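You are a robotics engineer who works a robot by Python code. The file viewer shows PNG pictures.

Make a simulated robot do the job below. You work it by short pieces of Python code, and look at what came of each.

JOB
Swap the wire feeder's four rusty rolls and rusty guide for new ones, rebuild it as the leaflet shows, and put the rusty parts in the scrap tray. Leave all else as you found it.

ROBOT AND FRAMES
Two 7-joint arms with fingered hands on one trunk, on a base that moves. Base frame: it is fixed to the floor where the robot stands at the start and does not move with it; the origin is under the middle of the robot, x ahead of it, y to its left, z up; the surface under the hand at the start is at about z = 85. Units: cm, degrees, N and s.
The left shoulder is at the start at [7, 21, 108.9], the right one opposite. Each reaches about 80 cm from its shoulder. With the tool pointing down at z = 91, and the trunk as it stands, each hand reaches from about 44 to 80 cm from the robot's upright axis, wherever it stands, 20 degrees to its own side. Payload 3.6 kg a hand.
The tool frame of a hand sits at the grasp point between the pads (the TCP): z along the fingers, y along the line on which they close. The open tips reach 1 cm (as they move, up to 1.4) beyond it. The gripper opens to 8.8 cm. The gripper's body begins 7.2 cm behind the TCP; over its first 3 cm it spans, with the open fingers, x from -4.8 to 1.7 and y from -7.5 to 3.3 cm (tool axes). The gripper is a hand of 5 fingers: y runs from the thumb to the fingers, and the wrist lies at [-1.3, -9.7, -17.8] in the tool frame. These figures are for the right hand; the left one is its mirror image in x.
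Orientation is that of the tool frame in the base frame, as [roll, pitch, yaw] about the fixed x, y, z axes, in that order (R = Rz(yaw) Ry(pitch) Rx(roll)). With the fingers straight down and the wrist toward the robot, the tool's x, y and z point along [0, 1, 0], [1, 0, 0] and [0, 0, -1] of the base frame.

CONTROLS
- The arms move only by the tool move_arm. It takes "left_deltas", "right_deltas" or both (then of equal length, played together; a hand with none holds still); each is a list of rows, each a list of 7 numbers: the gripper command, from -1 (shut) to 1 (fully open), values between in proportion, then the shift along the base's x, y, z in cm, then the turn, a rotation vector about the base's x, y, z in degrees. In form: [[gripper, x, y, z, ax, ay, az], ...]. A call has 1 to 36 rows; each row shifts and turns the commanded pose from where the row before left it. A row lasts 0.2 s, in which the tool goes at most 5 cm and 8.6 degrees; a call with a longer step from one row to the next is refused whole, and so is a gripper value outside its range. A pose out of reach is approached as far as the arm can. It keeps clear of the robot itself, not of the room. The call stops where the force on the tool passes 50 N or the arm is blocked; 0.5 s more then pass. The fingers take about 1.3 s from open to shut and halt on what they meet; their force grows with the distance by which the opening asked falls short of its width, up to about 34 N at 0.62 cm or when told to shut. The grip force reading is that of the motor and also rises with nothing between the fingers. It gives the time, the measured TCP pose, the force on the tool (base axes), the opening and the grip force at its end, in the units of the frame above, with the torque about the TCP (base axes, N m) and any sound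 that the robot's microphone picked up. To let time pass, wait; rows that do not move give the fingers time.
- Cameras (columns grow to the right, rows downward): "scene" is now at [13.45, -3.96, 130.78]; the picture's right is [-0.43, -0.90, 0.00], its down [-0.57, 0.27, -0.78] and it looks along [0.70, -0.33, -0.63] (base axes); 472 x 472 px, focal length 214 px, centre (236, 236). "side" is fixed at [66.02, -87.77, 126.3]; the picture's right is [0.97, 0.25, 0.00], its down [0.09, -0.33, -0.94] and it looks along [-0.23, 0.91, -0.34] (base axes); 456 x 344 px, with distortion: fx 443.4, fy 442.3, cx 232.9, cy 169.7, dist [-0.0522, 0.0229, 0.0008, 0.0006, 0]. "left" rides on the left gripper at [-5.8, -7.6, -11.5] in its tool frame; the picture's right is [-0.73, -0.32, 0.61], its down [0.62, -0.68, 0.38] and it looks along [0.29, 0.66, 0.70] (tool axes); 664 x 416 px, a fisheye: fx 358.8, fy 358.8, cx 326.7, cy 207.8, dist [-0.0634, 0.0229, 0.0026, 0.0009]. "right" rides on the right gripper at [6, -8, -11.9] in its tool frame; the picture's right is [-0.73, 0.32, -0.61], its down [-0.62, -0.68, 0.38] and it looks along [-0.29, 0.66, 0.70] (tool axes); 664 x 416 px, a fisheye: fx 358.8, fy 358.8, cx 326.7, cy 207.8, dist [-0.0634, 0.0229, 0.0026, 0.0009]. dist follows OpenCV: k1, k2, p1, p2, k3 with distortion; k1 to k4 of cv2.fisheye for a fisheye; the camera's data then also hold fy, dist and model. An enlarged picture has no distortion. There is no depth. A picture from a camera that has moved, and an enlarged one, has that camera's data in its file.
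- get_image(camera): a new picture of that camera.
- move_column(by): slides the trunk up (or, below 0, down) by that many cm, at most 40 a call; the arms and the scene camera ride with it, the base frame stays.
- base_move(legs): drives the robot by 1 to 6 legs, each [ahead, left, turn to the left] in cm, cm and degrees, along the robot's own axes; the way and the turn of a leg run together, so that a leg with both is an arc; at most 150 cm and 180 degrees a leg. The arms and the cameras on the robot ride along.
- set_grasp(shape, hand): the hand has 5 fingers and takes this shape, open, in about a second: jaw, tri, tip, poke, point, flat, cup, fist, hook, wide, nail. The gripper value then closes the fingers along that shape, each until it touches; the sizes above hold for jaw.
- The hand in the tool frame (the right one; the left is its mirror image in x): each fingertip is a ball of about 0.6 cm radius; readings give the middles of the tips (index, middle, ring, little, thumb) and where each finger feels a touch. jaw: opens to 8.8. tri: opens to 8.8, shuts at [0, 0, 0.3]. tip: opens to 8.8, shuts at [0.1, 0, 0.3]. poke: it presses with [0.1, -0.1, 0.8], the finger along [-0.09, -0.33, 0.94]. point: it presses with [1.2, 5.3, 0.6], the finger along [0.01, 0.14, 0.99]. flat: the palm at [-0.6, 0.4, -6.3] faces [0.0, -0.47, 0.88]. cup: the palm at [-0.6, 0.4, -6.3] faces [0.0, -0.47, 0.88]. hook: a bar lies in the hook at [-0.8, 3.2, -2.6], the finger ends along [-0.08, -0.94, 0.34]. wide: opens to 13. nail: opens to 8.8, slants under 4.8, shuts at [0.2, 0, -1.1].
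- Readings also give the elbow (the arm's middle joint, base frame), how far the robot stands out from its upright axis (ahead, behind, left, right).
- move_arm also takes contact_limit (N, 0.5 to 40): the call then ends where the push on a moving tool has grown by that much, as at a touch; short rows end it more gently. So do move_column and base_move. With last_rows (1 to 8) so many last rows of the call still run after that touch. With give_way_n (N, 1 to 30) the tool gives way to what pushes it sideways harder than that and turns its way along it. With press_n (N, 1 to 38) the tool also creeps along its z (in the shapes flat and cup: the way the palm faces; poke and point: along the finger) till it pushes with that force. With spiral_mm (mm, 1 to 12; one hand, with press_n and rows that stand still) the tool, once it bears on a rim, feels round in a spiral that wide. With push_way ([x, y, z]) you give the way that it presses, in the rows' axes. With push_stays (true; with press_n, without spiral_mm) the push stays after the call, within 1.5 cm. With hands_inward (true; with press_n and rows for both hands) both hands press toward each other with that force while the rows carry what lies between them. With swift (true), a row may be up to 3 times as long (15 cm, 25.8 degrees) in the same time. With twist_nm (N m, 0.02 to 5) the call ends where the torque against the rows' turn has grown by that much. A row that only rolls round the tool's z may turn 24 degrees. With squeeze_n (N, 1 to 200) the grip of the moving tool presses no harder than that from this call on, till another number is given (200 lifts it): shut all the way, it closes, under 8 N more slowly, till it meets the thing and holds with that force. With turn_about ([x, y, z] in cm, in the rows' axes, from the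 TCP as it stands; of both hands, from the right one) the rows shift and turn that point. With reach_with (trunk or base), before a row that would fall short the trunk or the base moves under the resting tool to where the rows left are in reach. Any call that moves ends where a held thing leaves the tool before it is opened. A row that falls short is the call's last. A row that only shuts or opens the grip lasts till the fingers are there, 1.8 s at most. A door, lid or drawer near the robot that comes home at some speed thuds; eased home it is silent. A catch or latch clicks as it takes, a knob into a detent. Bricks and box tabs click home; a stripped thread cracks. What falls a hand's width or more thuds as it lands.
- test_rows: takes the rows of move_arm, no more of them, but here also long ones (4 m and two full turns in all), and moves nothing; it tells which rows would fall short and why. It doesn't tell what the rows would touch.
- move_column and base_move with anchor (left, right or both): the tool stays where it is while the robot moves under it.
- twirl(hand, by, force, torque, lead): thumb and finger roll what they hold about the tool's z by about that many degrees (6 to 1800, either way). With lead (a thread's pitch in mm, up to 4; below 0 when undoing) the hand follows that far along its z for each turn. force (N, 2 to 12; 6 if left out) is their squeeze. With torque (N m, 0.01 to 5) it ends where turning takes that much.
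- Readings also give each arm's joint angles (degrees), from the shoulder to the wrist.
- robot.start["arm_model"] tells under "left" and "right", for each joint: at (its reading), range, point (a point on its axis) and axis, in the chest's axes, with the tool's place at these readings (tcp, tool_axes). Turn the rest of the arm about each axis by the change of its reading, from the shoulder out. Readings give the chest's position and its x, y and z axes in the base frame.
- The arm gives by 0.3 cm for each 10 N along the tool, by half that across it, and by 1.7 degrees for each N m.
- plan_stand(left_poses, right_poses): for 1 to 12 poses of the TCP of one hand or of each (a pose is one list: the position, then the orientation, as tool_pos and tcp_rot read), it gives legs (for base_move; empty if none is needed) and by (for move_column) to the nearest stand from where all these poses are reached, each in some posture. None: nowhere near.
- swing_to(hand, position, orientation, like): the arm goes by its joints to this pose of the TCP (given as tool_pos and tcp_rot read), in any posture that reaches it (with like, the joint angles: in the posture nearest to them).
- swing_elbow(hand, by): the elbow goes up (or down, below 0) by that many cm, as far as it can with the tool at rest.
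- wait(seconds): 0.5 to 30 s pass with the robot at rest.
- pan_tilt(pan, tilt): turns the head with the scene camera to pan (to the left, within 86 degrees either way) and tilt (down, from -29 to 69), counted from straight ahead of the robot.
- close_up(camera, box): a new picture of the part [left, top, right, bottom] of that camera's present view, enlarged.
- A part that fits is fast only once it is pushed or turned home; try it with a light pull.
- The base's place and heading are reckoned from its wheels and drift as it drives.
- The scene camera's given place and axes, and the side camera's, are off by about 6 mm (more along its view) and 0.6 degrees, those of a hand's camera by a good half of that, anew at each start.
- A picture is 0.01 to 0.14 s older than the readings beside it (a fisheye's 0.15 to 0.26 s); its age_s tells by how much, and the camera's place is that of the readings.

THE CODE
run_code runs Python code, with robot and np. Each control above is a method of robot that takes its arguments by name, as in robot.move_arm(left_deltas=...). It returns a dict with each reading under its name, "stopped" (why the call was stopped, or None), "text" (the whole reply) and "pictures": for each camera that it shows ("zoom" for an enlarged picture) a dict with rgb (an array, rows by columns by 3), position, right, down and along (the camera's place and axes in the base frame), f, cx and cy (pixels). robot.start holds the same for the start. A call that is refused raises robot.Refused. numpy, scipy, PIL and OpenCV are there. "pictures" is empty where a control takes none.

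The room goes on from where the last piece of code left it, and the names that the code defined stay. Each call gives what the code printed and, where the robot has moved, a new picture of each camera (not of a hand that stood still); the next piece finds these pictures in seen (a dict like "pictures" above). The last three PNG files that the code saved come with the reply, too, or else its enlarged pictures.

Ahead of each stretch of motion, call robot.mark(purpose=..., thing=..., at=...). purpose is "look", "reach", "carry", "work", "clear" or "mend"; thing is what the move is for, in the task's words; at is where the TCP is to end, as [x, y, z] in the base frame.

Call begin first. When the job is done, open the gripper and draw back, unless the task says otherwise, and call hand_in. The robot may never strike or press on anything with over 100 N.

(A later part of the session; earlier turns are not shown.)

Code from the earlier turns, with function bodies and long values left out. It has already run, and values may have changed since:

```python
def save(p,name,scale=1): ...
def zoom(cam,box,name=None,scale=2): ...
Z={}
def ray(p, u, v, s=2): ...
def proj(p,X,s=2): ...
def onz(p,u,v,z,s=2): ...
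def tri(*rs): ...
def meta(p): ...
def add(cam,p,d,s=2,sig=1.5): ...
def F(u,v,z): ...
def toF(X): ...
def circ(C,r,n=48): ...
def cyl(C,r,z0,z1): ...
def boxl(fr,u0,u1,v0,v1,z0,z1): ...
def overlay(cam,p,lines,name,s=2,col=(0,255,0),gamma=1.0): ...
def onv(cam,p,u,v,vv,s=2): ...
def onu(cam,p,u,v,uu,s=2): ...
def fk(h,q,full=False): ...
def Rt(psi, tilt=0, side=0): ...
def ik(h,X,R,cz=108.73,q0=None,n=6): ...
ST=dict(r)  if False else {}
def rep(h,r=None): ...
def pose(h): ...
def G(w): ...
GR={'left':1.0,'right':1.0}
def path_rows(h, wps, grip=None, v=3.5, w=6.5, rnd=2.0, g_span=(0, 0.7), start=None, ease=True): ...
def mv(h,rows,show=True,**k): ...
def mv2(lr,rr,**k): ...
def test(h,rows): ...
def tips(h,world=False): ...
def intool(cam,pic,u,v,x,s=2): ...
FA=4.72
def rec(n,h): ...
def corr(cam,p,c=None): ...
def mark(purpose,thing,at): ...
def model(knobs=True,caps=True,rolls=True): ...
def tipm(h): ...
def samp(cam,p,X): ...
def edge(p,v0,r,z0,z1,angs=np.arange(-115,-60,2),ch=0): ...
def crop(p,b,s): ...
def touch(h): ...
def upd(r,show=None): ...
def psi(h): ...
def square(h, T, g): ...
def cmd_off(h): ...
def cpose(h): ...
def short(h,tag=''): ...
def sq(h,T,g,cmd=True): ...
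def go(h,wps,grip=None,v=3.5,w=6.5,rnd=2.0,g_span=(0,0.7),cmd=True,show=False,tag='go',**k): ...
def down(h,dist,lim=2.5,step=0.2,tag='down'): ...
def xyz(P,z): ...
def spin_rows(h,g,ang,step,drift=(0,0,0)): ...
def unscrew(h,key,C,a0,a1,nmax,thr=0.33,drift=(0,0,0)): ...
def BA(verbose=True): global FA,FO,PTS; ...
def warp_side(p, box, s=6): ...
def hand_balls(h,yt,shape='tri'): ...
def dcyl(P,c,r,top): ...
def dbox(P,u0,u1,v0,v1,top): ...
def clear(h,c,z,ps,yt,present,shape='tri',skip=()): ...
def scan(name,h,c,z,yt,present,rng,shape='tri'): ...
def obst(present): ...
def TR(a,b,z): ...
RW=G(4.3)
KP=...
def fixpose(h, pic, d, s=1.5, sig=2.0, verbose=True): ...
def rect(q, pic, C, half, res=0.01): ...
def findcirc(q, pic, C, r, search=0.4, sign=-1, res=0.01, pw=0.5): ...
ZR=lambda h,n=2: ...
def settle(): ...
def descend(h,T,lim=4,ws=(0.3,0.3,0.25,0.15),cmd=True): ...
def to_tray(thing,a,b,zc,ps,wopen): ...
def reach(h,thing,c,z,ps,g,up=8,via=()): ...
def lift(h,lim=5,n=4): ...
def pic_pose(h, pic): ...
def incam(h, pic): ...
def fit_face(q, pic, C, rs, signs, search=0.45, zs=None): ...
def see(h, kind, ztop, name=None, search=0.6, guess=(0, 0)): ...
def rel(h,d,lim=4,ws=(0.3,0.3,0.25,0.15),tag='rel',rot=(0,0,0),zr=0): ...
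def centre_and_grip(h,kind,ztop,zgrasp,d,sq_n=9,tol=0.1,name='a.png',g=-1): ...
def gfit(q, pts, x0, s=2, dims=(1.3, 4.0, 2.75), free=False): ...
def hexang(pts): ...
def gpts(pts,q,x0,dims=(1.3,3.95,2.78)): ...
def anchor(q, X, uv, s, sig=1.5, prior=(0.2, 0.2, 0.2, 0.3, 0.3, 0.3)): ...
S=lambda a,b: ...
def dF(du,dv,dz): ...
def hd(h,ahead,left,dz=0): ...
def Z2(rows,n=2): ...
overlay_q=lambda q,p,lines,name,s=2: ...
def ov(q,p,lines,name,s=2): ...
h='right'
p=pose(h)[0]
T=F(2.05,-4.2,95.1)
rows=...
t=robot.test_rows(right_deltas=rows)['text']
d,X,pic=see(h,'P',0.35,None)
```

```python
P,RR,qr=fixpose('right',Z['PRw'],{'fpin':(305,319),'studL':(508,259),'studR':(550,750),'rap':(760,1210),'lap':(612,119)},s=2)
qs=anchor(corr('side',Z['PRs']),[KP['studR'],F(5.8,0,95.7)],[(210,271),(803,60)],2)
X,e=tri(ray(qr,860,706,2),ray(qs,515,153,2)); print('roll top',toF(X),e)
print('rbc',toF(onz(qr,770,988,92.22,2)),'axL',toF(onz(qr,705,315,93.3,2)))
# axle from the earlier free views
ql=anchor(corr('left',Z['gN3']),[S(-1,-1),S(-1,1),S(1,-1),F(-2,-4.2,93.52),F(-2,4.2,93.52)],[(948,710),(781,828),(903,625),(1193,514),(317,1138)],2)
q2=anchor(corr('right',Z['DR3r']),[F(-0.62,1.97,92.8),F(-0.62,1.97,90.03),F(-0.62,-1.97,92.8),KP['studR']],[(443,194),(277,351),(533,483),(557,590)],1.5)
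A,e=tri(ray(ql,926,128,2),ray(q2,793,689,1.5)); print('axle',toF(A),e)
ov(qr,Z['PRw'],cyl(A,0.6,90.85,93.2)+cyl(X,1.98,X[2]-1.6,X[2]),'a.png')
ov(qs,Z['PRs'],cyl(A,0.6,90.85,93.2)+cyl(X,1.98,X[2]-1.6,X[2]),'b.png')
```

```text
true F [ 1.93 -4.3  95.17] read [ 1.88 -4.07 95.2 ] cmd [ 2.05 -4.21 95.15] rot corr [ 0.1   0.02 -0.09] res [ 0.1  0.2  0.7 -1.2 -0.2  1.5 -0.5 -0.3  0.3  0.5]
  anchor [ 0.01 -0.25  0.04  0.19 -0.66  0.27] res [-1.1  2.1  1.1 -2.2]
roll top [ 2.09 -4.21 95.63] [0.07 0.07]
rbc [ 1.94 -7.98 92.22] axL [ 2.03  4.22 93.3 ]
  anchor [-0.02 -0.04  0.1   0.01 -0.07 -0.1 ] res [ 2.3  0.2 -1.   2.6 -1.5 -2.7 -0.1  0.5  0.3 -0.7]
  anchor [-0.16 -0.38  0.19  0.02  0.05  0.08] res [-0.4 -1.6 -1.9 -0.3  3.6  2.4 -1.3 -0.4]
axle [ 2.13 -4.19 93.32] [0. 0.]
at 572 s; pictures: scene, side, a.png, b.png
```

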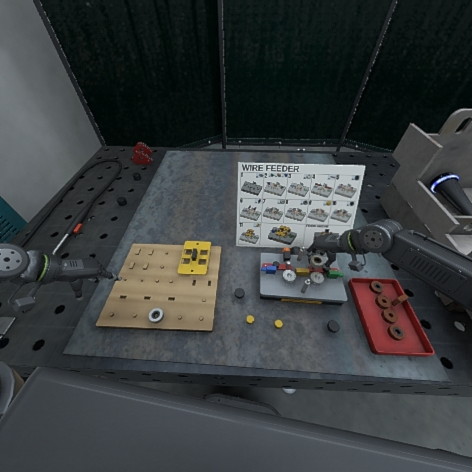

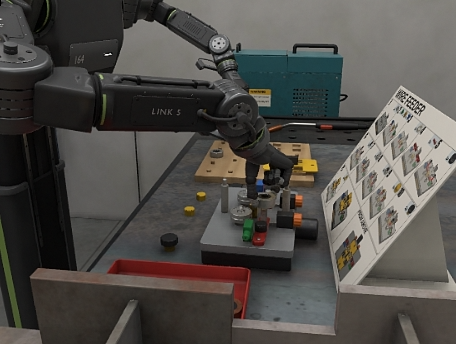

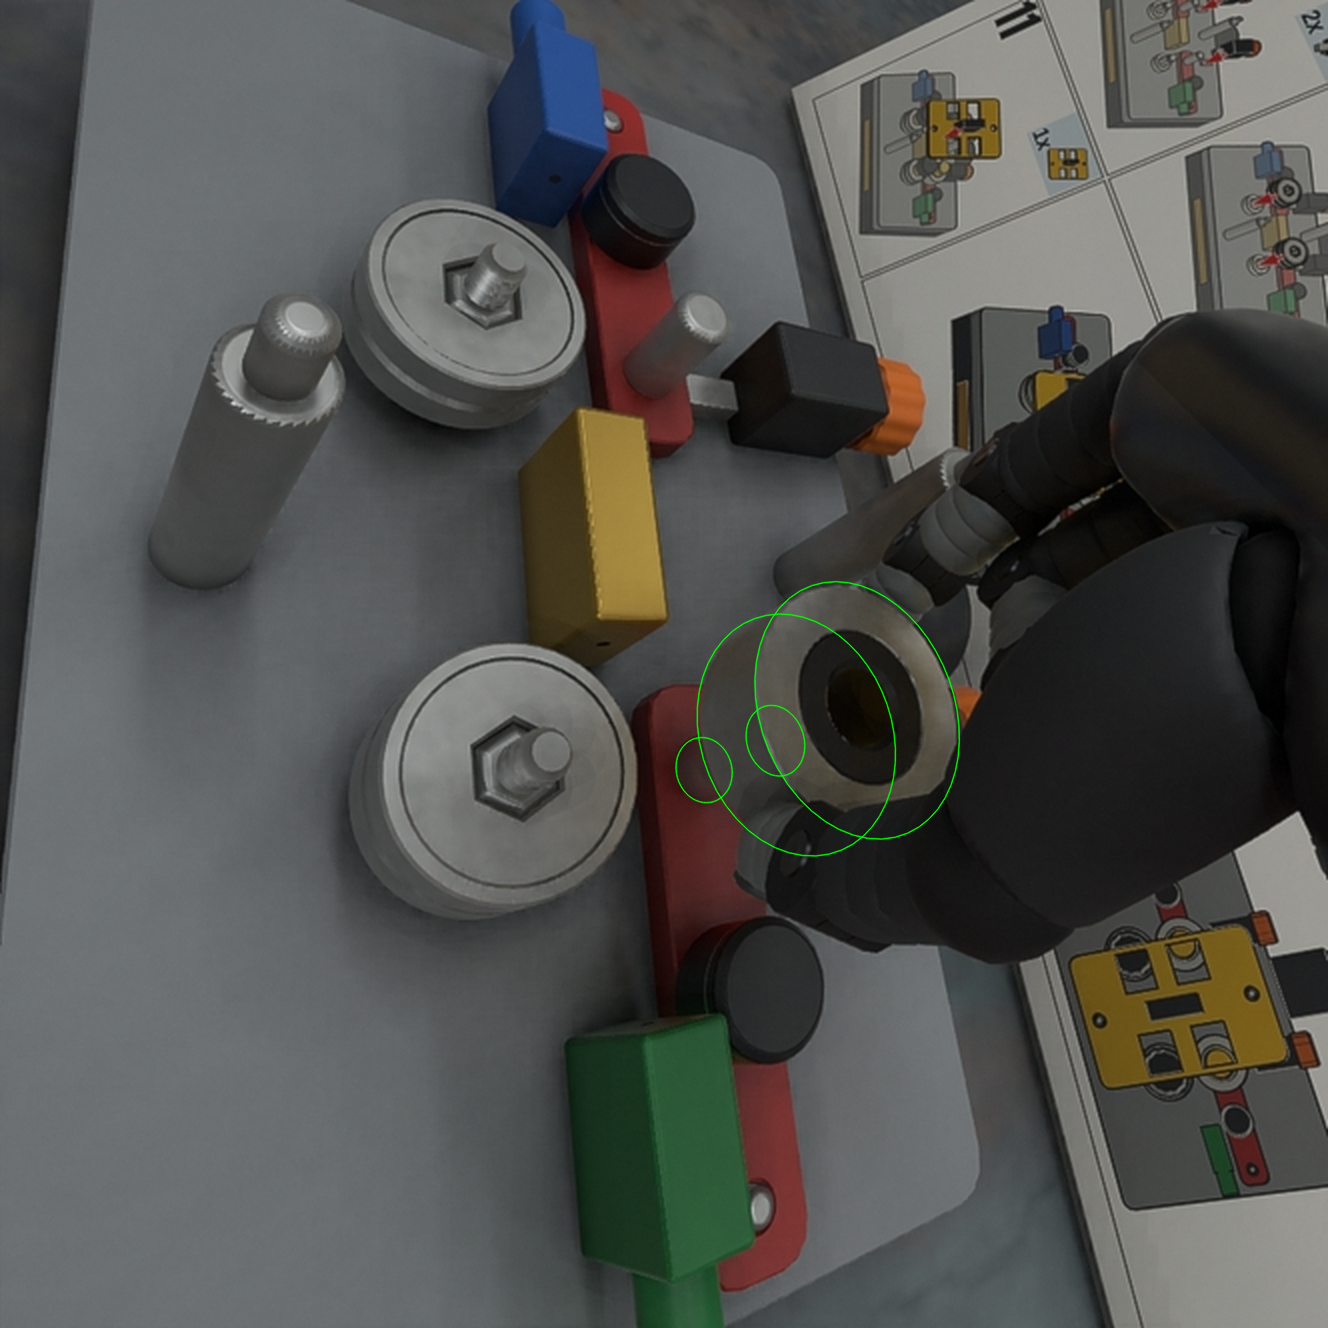

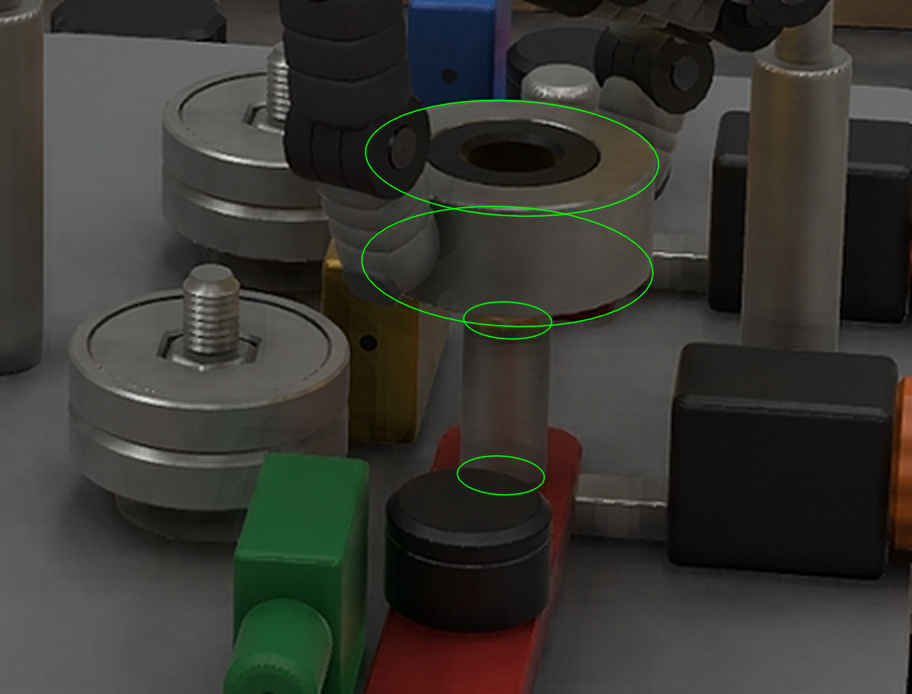

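```python
h='right'; g=GR[h]; d=dF(0.01,0.02,0)
rows=[[g,d[0],d[1],-0.3,0,0,0]]+[[g,0,0,-0.2,0,0,0]]*16
mv(h,[[float(x) for x in r] for r in rows],contact_limit=4,show=False); short(h,'insert'); touch(h)
settle(); print(ST['right_mean force'])
Z['PR2']=zoom('right',[190,150,440,400],'a.png',1.5); Z['PR2s']=zoom('side',[225,185,295,237],'c.png',2)
```

```text
insert t=576.0 F[ 1.97 -4.19 91.83] psi 52.4 rp [-179.8, 0.1] f [-0.1, 0.0, 2.4] tq [0.04, 0.0, 0.04] w 3.28 gf 8.8 stop None
tips [[0.04, 2.19, 0.28], [-0.69, -0.2, -4.98], [0.0, -2.45, 0.16]] touch [[-0.1, 1.81, 0.29], None, None, None, [0.0, -2.02, 0.25]]
[-0.21, -0.15, 3.22]
at 577 s; pictures: scene, right, side, a.png, c.png
```

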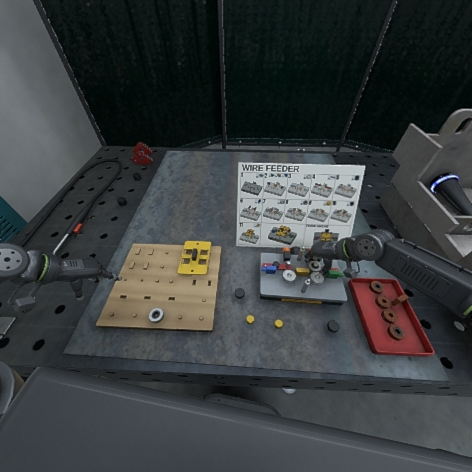

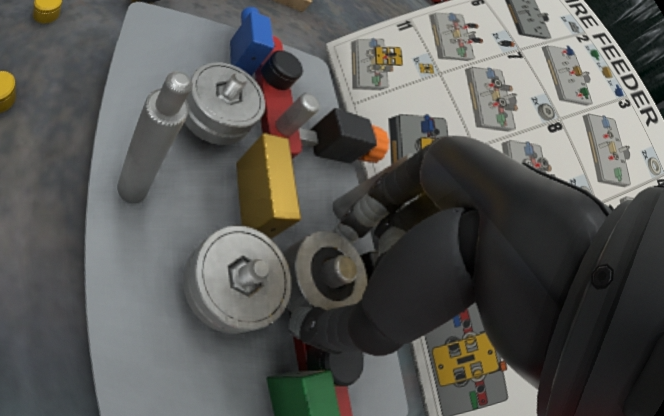

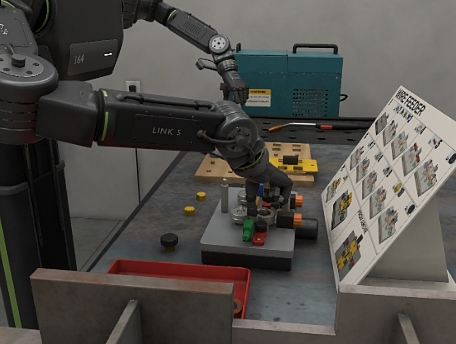

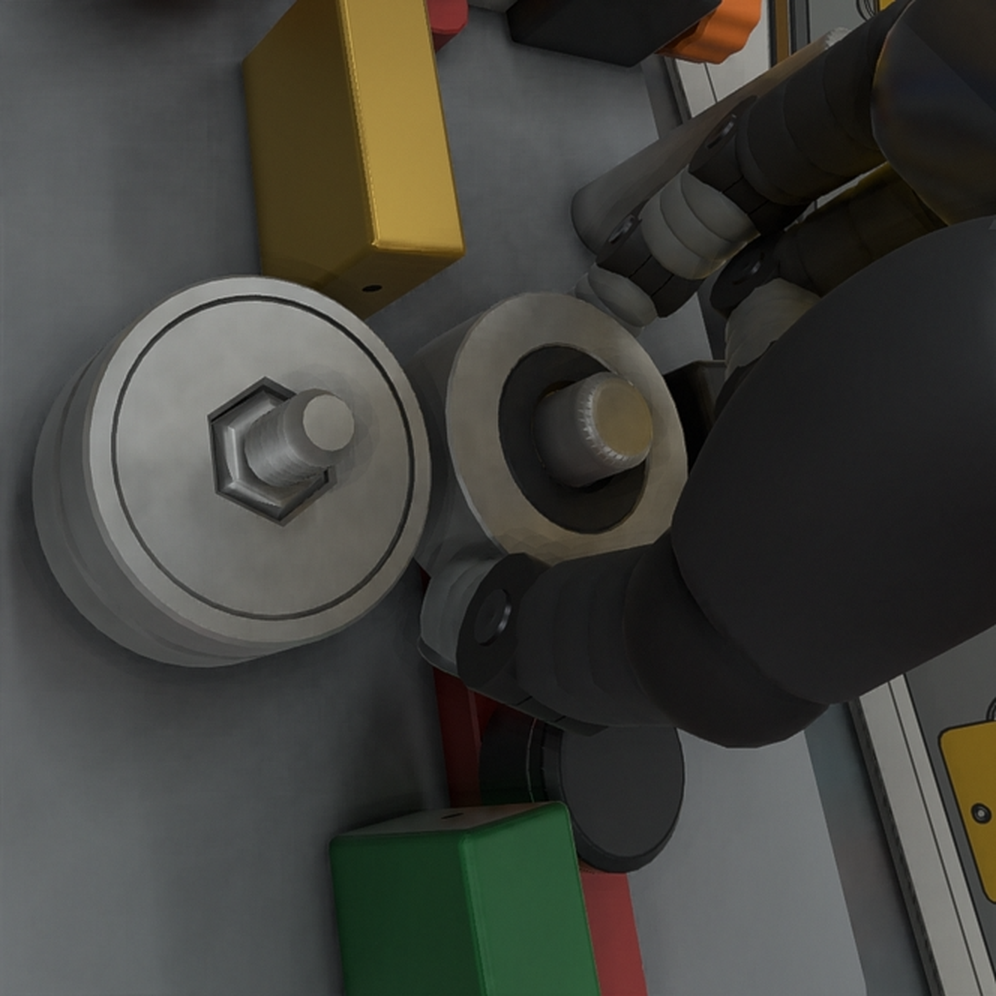

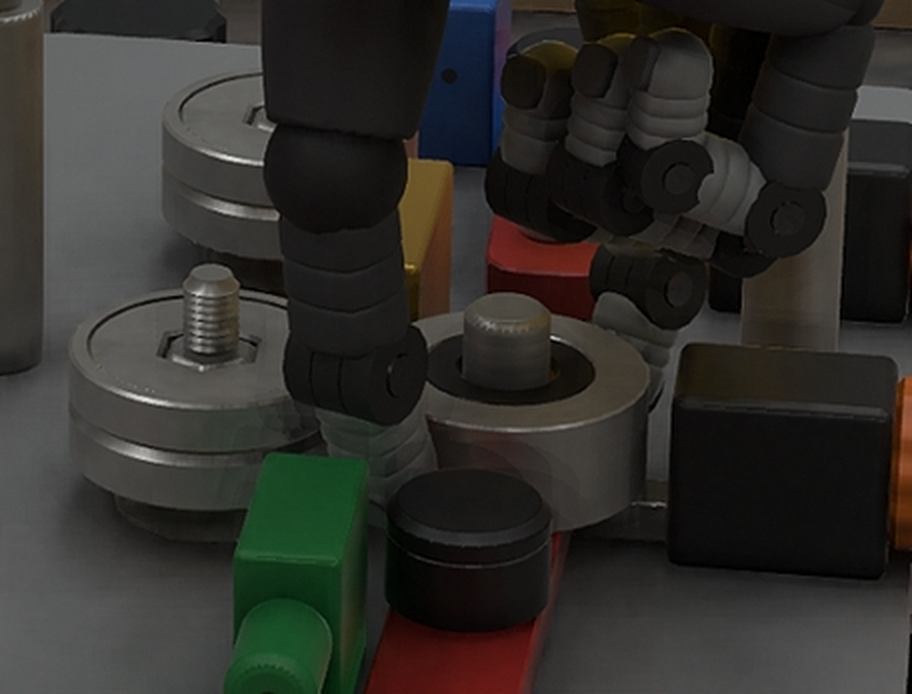

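```python
h='right'; rec('PRnew',h); p=pose(h)[0]; W=np.array([36,-28,97.0])
mark('clear','new pressure roll (right)',W)
mv(h,[[RW,0,0,0,0,0,0]],show=False); short(h,'open'); touch(h)
rel(h,[0,0,2.2],lim=4,ws=(0.2,0.35,0.45),tag='up'); assert not ST['stopped']
p=pose(h)[0]
rows=path_rows(h,[(xyz(p,99.3),None),(F(-5,-9,99.5),None),(W,Rt(38))],rnd=2.0,start=cpose(h))
t=robot.test_rows(right_deltas=rows)['text']; assert 'every row' in t,t
mv(h,rows,show=False); short(h,'wait')
upd(robot.set_grasp(shape='tri',hand='right')); GR['right']=1
h='left'; P1=np.array([32.0,27.85,88.75]); mark('reach','new pressure roll (left)',xyz(P1,88.35))
rows=path_rows(h,[(xyz(P1,94),Rt(-47)),(xyz(P1,90.6),None)],G(5.0),rnd=2.5,start=cpose(h),g_span=(0,0.6),v=3)
t=robot.test_rows(left_deltas=rows)['text']; assert 'every row' in t,t
mv(h,Z2(rows),show=False); short(h,'above roll'); touch(h)
d,X,pic=see(h,'P',88.75-pose(h)[0][2],'a.png'); print(d,pose(h)[0]+d)
Z['PR3r']=zoom('right',[280,30,420,170],'b.png',1.5)
```

```text
open t=579.0 F[ 2.02 -4.18 92.  ] psi 52.4 rp [-179.8, 0.1] f [0.2, 0.2, 0.6] tq [0.01, 0.02, 0.0] w 4.3 gf 0.0 stop None
tips [[0.05, 2.63, 0.38], [-0.65, -0.39, -4.05], [0.03, -2.98, 0.29]] touch None
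up t=580.4 F[ 2.02 -4.21 93.92] psi 52.4 rp [-179.8, 0.1] f [0.0, -0.4, 0.1] tq [-0.03, -0.02, 0.03] w 4.3 gf 0.1 stop None
wait t=583.6 F[-16.73 -13.81  96.97] psi 33.1 rp [179.9, -0.1] f [0.6, 0.2, -0.1] tq [0.01, 0.05, -0.02] w 4.3 gf 0.1 stop None
above roll t=586.8 F[-15.89  42.03  90.61] psi -51.5 rp [-179.8, -0.1] f [-0.7, 0.3, -0.3] tq [-0.01, -0.03, 0.0] w 4.95 gf 0.0 stop None
tips [[0.01, 3.09, 0.32], [0.7, -0.32, -4.0], [0.01, -3.16, 0.33]] touch None
  seen ahead -0.01 left 0.12 score 1.14
[0.08 0.09 0.  ] [32.02 27.76 90.61]
at 588 s; pictures: scene, right, left, side, a.png, b.png
```

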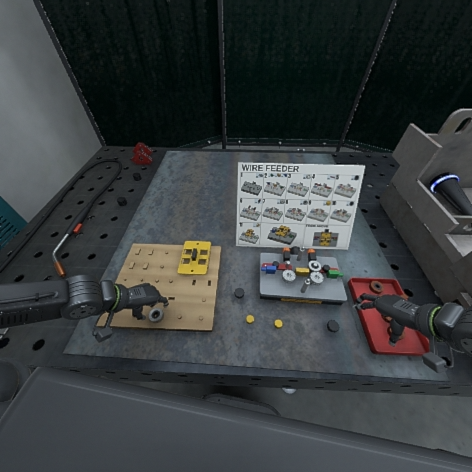

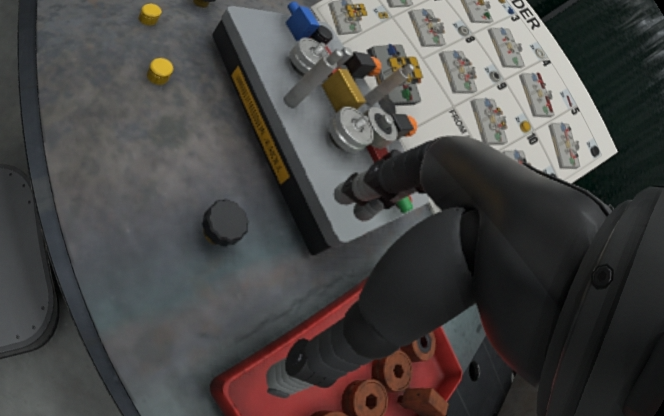

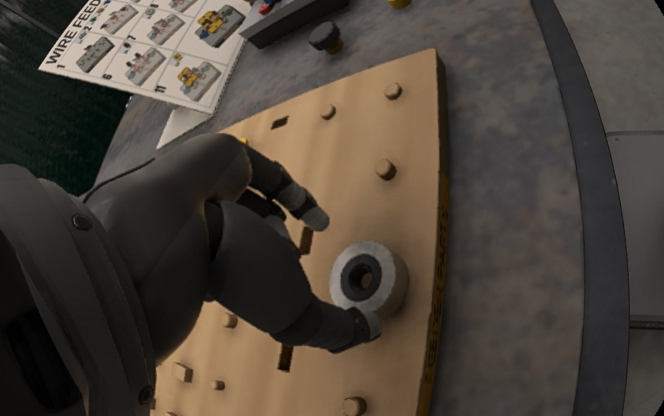

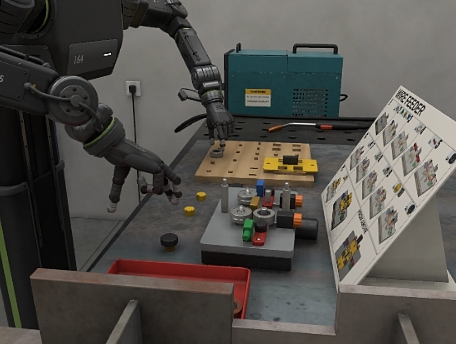

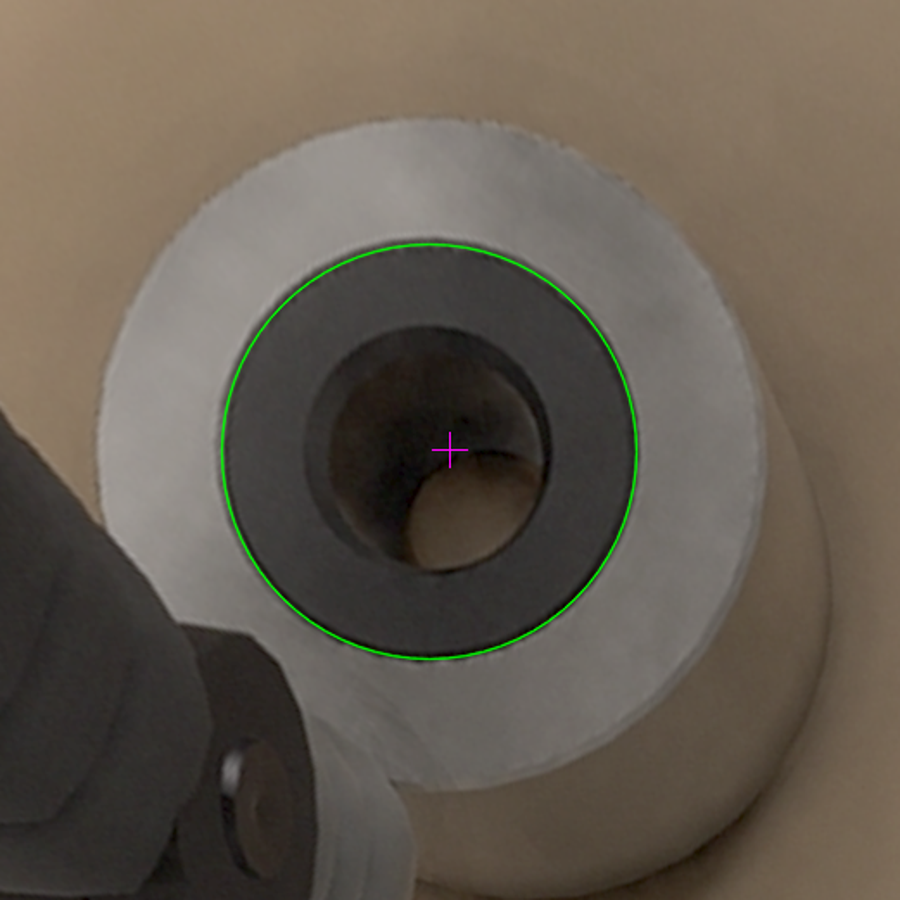

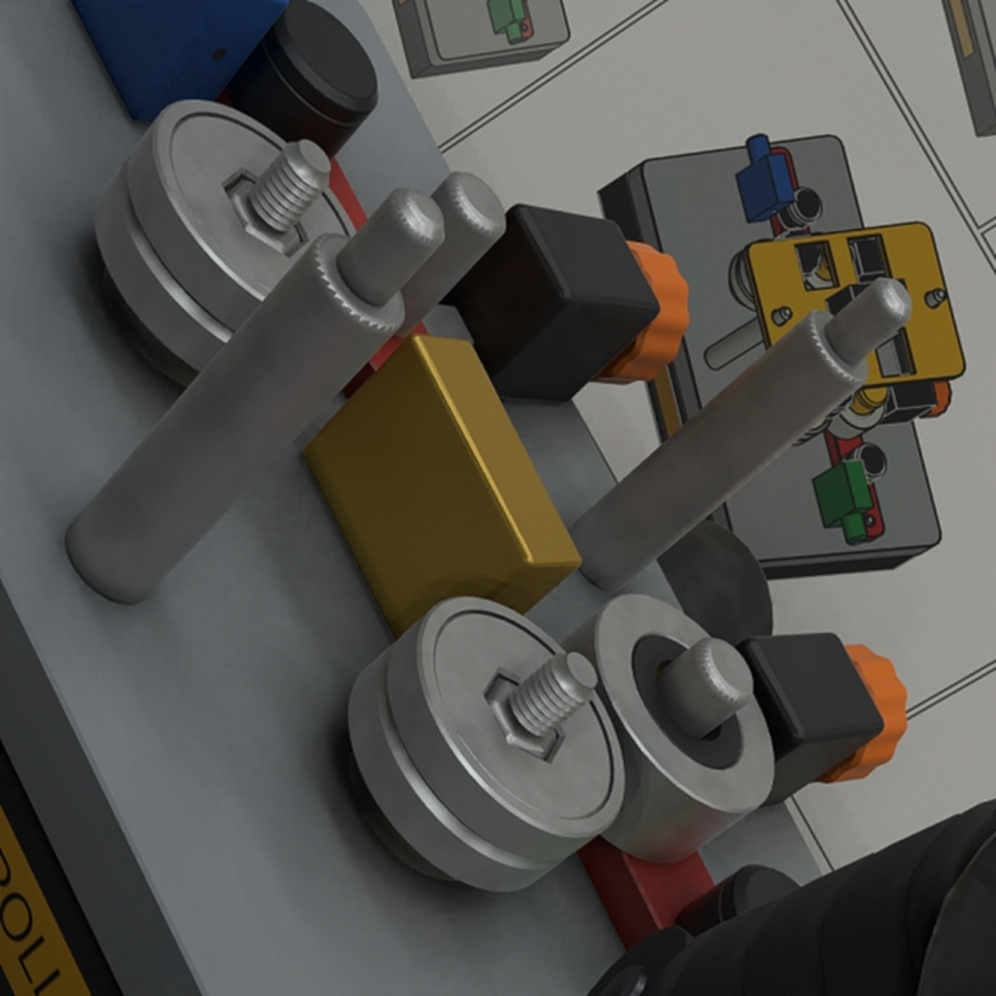

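```python
def sph(q,C,r):
    d=np.array(C)-q['position']; d/=np.linalg.norm(d); a=np.cross(d,[0,0,1]); a/=np.linalg.norm(a); b=np.cross(d,a)
    t=np.linspace(0,2*np.pi,60); return np.array(C)+r*(np.outer(np.cos(t),a)+np.outer(np.sin(t),b))
pic=zoom('left',[270,180,440,350]); q=incam('left',pic); Z['tipcal']=pic
ov(q,pic,[sph(q,[3.08,0,-0.32],0.58),sph(q,[-3.14,0,-0.28],0.62)],'a.png')
pic=zoom('right',[240,160,480,400]); q=incam('right',pic); touch('right')
t=tips('right')
ov(q,pic,[sph(q,[t[i][1],t[i][0],-t[i][2]],0.58) for i in (0,1,4)],'b.png',1.5)
```

```text
tips [[0.72, 4.81, 0.36], [-0.73, 4.85, 0.33], [-0.02, -5.08, 0.18]] touch None
at 591 s; pictures: a.png, b.png
```

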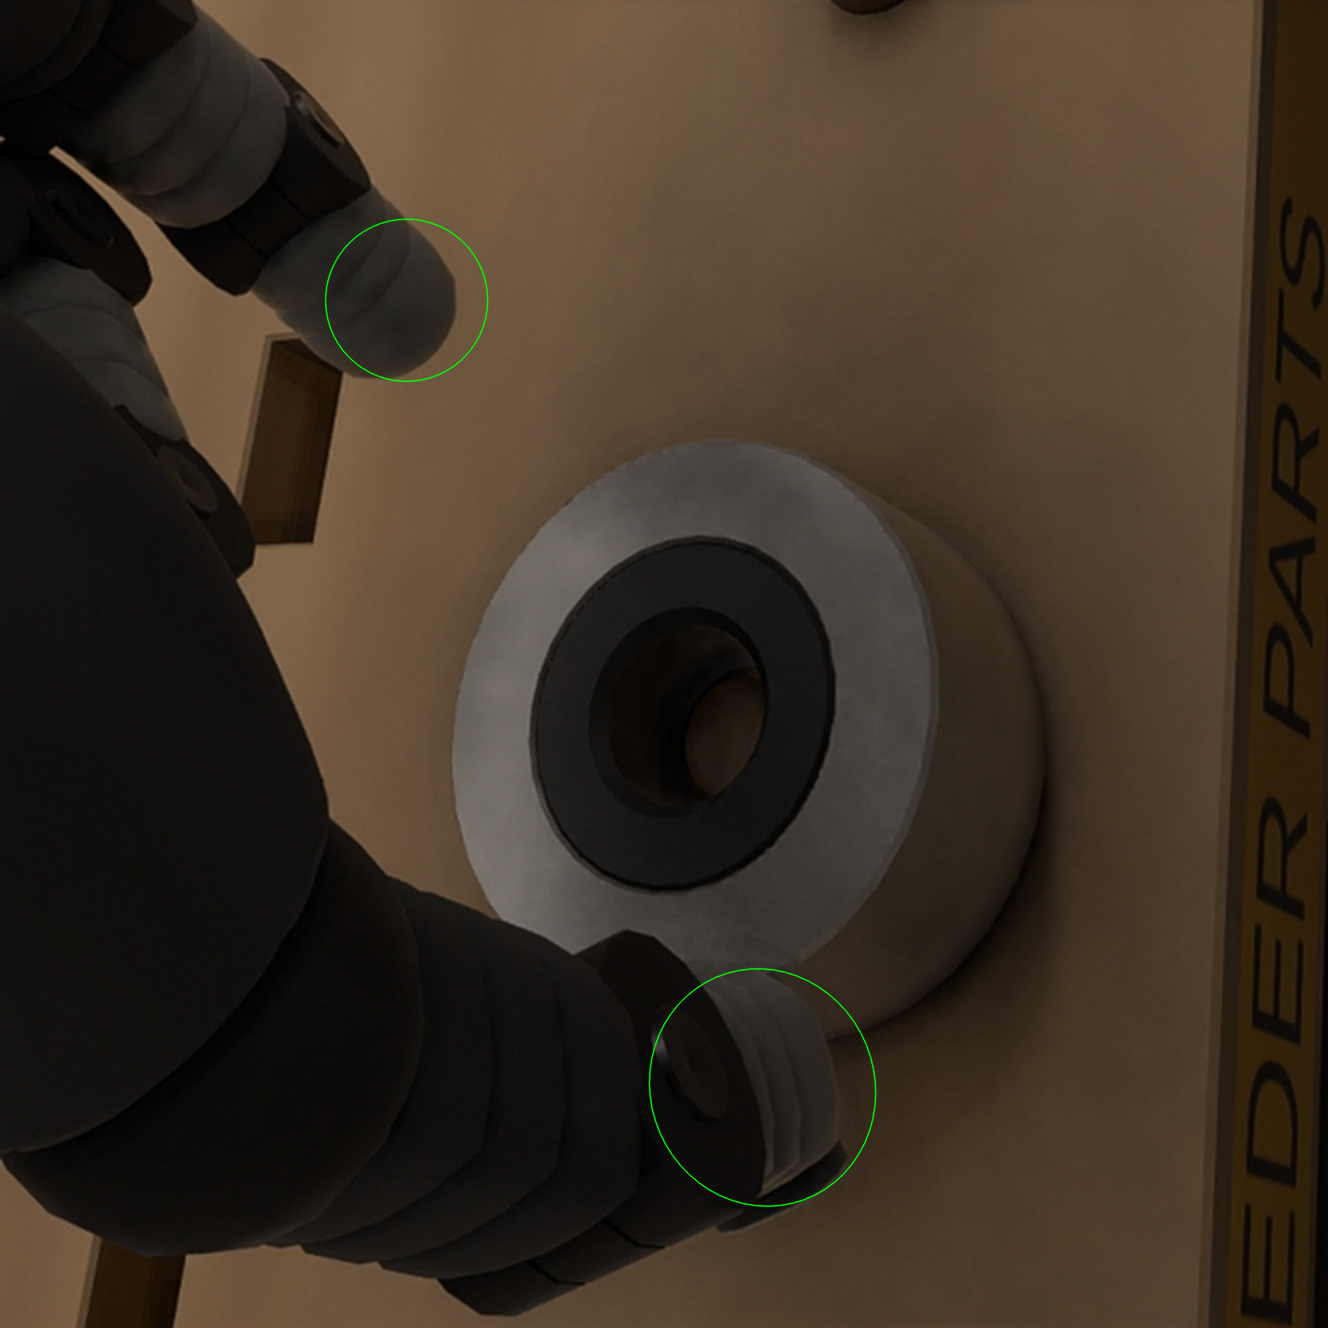

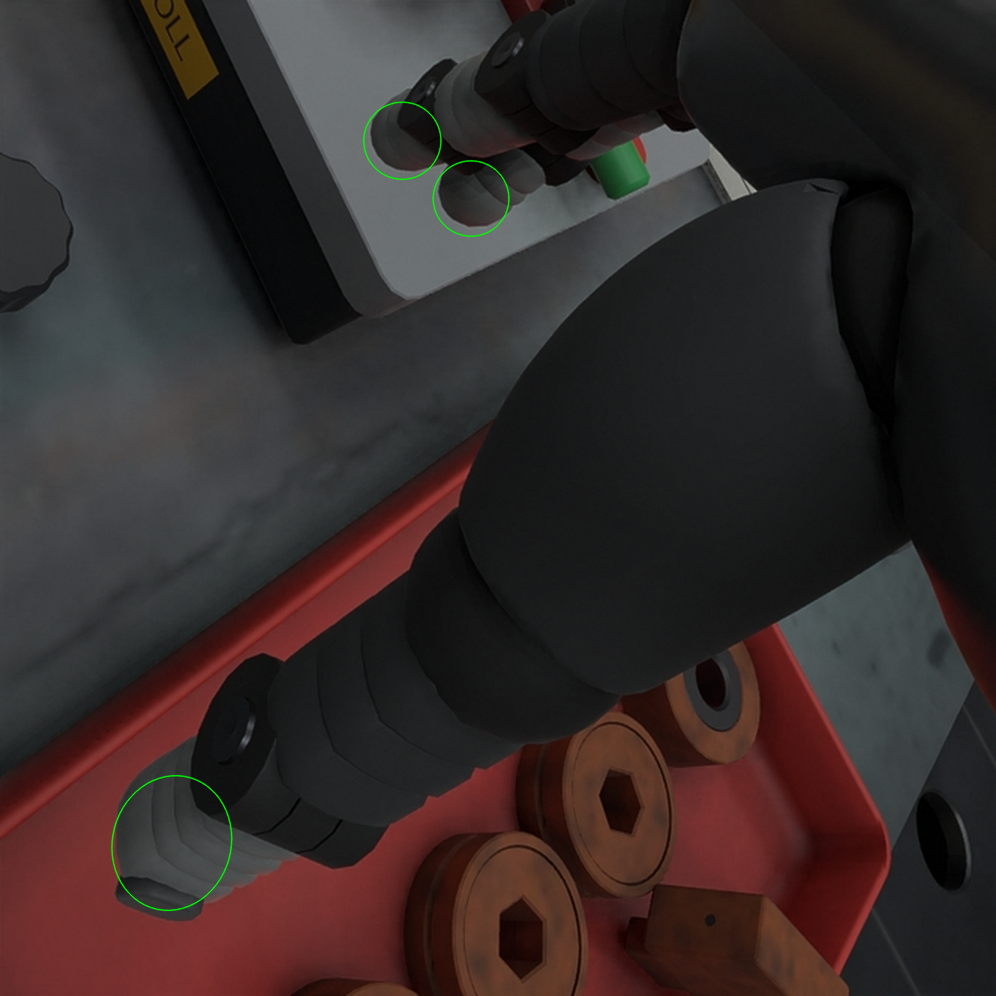

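```python
h='left'; BI=np.array([0.17,0.14,0])
X=np.array([-0.01,0.12,0])-BI
rel(h,hd(h,X[0]*0.6,X[1],88.35-pose(h)[0][2]),zr=1); assert not ST['stopped']
d,X,_=see(h,'P',0.38); X=X-BI
pre=[]
if abs(X[1])>0.07 or abs(X[0])>0.25: pre=[[GR[h],*map(float,hd(h,X[0]*0.6,X[1])),0,0,0],[GR[h],0,0,0,0,0,0]]
mv(h,pre+[[-1,0,0,0,0,0,0]]*2,squeeze_n=9,show=False); short(h,'grip'); touch(h)
d,X,pic=see(h,'P',0.38,'a.png')
```

```text
rel t=594.2 F[-15.89  42.25  88.28] psi -51.5 rp [-179.8, 0.0] f [-0.1, -0.6, -0.1] tq [-0.01, 0.0, 0.0] w 4.95 gf 0.1 stop None
  seen ahead 0.08 left 0.05 score 1.26
grip t=597.0 F[-15.96  42.13  88.26] psi -51.4 rp [-179.9, -0.2] f [0.2, 0.6, -0.1] tq [0.0, 0.01, 0.0] w 3.4 gf 9.0 stop None
tips [[-0.17, 2.22, 0.34], [0.7, -0.31, -4.66], [-0.02, -2.41, 0.11]] touch [[-0.05, 1.92, 0.31], None, None, None, [0.02, -2.05, 0.22]]
  seen ahead 0.16 left 0.15 score 1.23
at 597 s; pictures: scene, left, side, a.png
```

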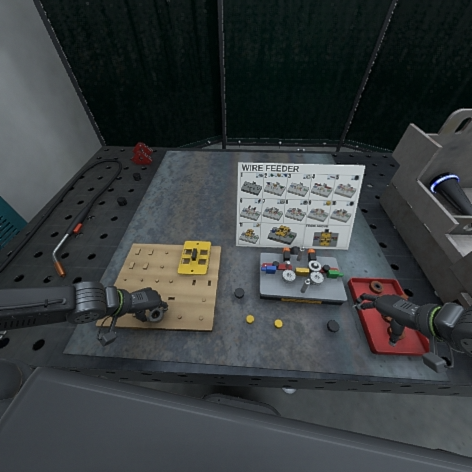

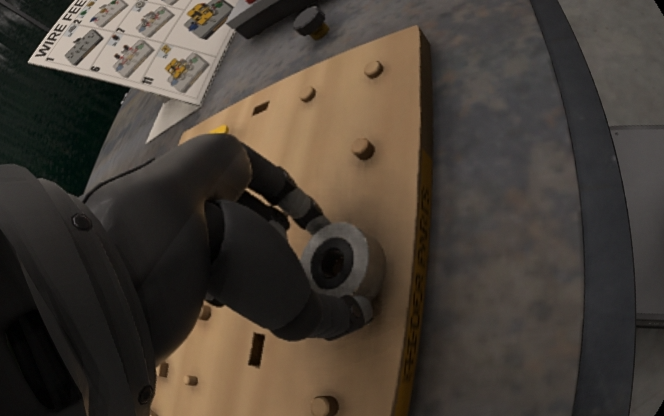

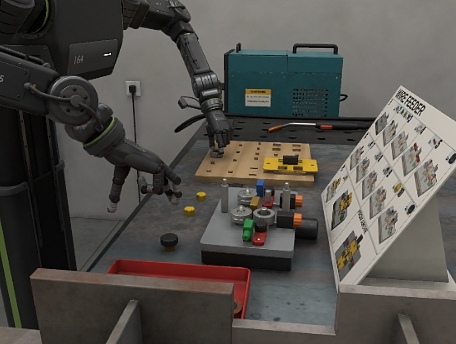

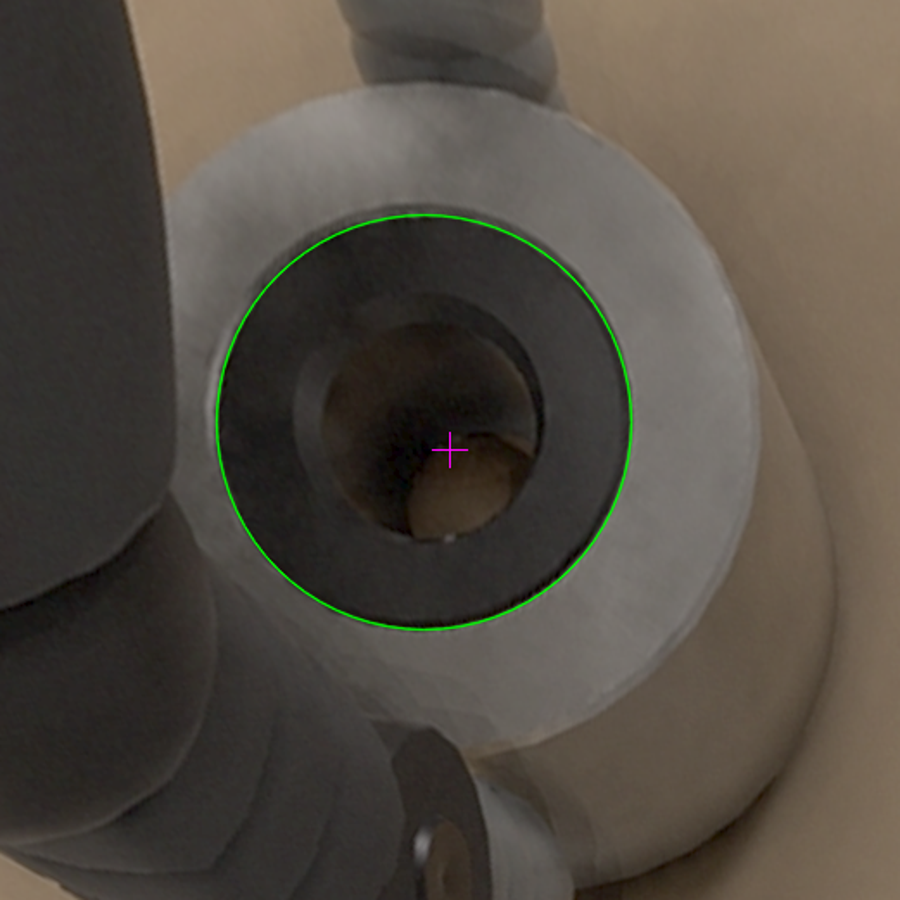

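```python
h='left'; mark('carry','new pressure roll (left)',F(2.03,4.22,92.0))
mv(h,Z2([[-1,0,0,0.2,0,0,0]]*2+[[-1,0,0,0.3,0,0,0]]*2+[[-1,0,0,0.5,0,0,0]]*2),contact_limit=6,show=False); short(h,'lift'); touch(h)
d,X,pic=see(h,'P',0.38)
assert abs(X[1]-0.15)<0.08 and not ST['stopped'] and ST['left_width']>3.1
p=pose(h)[0]; T=F(2.0,4.25,95.05)
rows=path_rows(h,[(xyz(p,96)+[2,-2,0],None),(F(-0.5,10,99.4),Rt(FA-52.5)),(F(2.0,4.25,99.0),None),(T,None)],rnd=2.0,start=cpose(h),v=3.2)
t=robot.test_rows(left_deltas=rows)['text']; assert 'every row' in t,t
mv(h,Z2(rows),show=False); short(h,'above axle'); touch(h)
d,X,pic=see(h,'P',0.38,None)
Z['PLw']=zoom('left',[200,60,556,416],'a.png',2)
Z['PLr']=zoom('right',[310,10,400,100],'b.png',1.5)
Z['PLs']=zoom('side',[230,170,300,222],'c.png',2)
```

```text
lift t=599.6 F[-15.91  42.02  90.24] psi -51.4 rp [-179.9, -0.2] f [0.0, -0.5, -0.3] tq [-0.04, 0.0, -0.01] w 3.15 gf 8.7 stop None
tips [[0.02, 2.21, 0.31], [0.7, -0.23, -4.86], [0.12, -2.24, 0.3]] touch [[0.12, 1.9, 0.41], None, None, None, [0.06, -1.94, 0.3]]
  seen ahead 0.18 left 0.22 score 1.19
above axle t=605.2 F[ 2.    4.27 95.05] psi -52.4 rp [179.6, 0.2] f [0.3, 0.9, -0.6] tq [0.0, 0.0, 0.01] w 3.25 gf 9.3 stop None
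tips [[0.02, 2.21, 0.31], [0.7, -0.23, -4.86], [-0.01, -2.26, 0.16]] touch [[-0.06, 1.96, 0.26], None, None, None, [0.03, -1.96, 0.22]]
  seen ahead 0.16 left 0.17 score 1.15
at 608 s; pictures: scene, left, side, a.png, b.png, c.png
```

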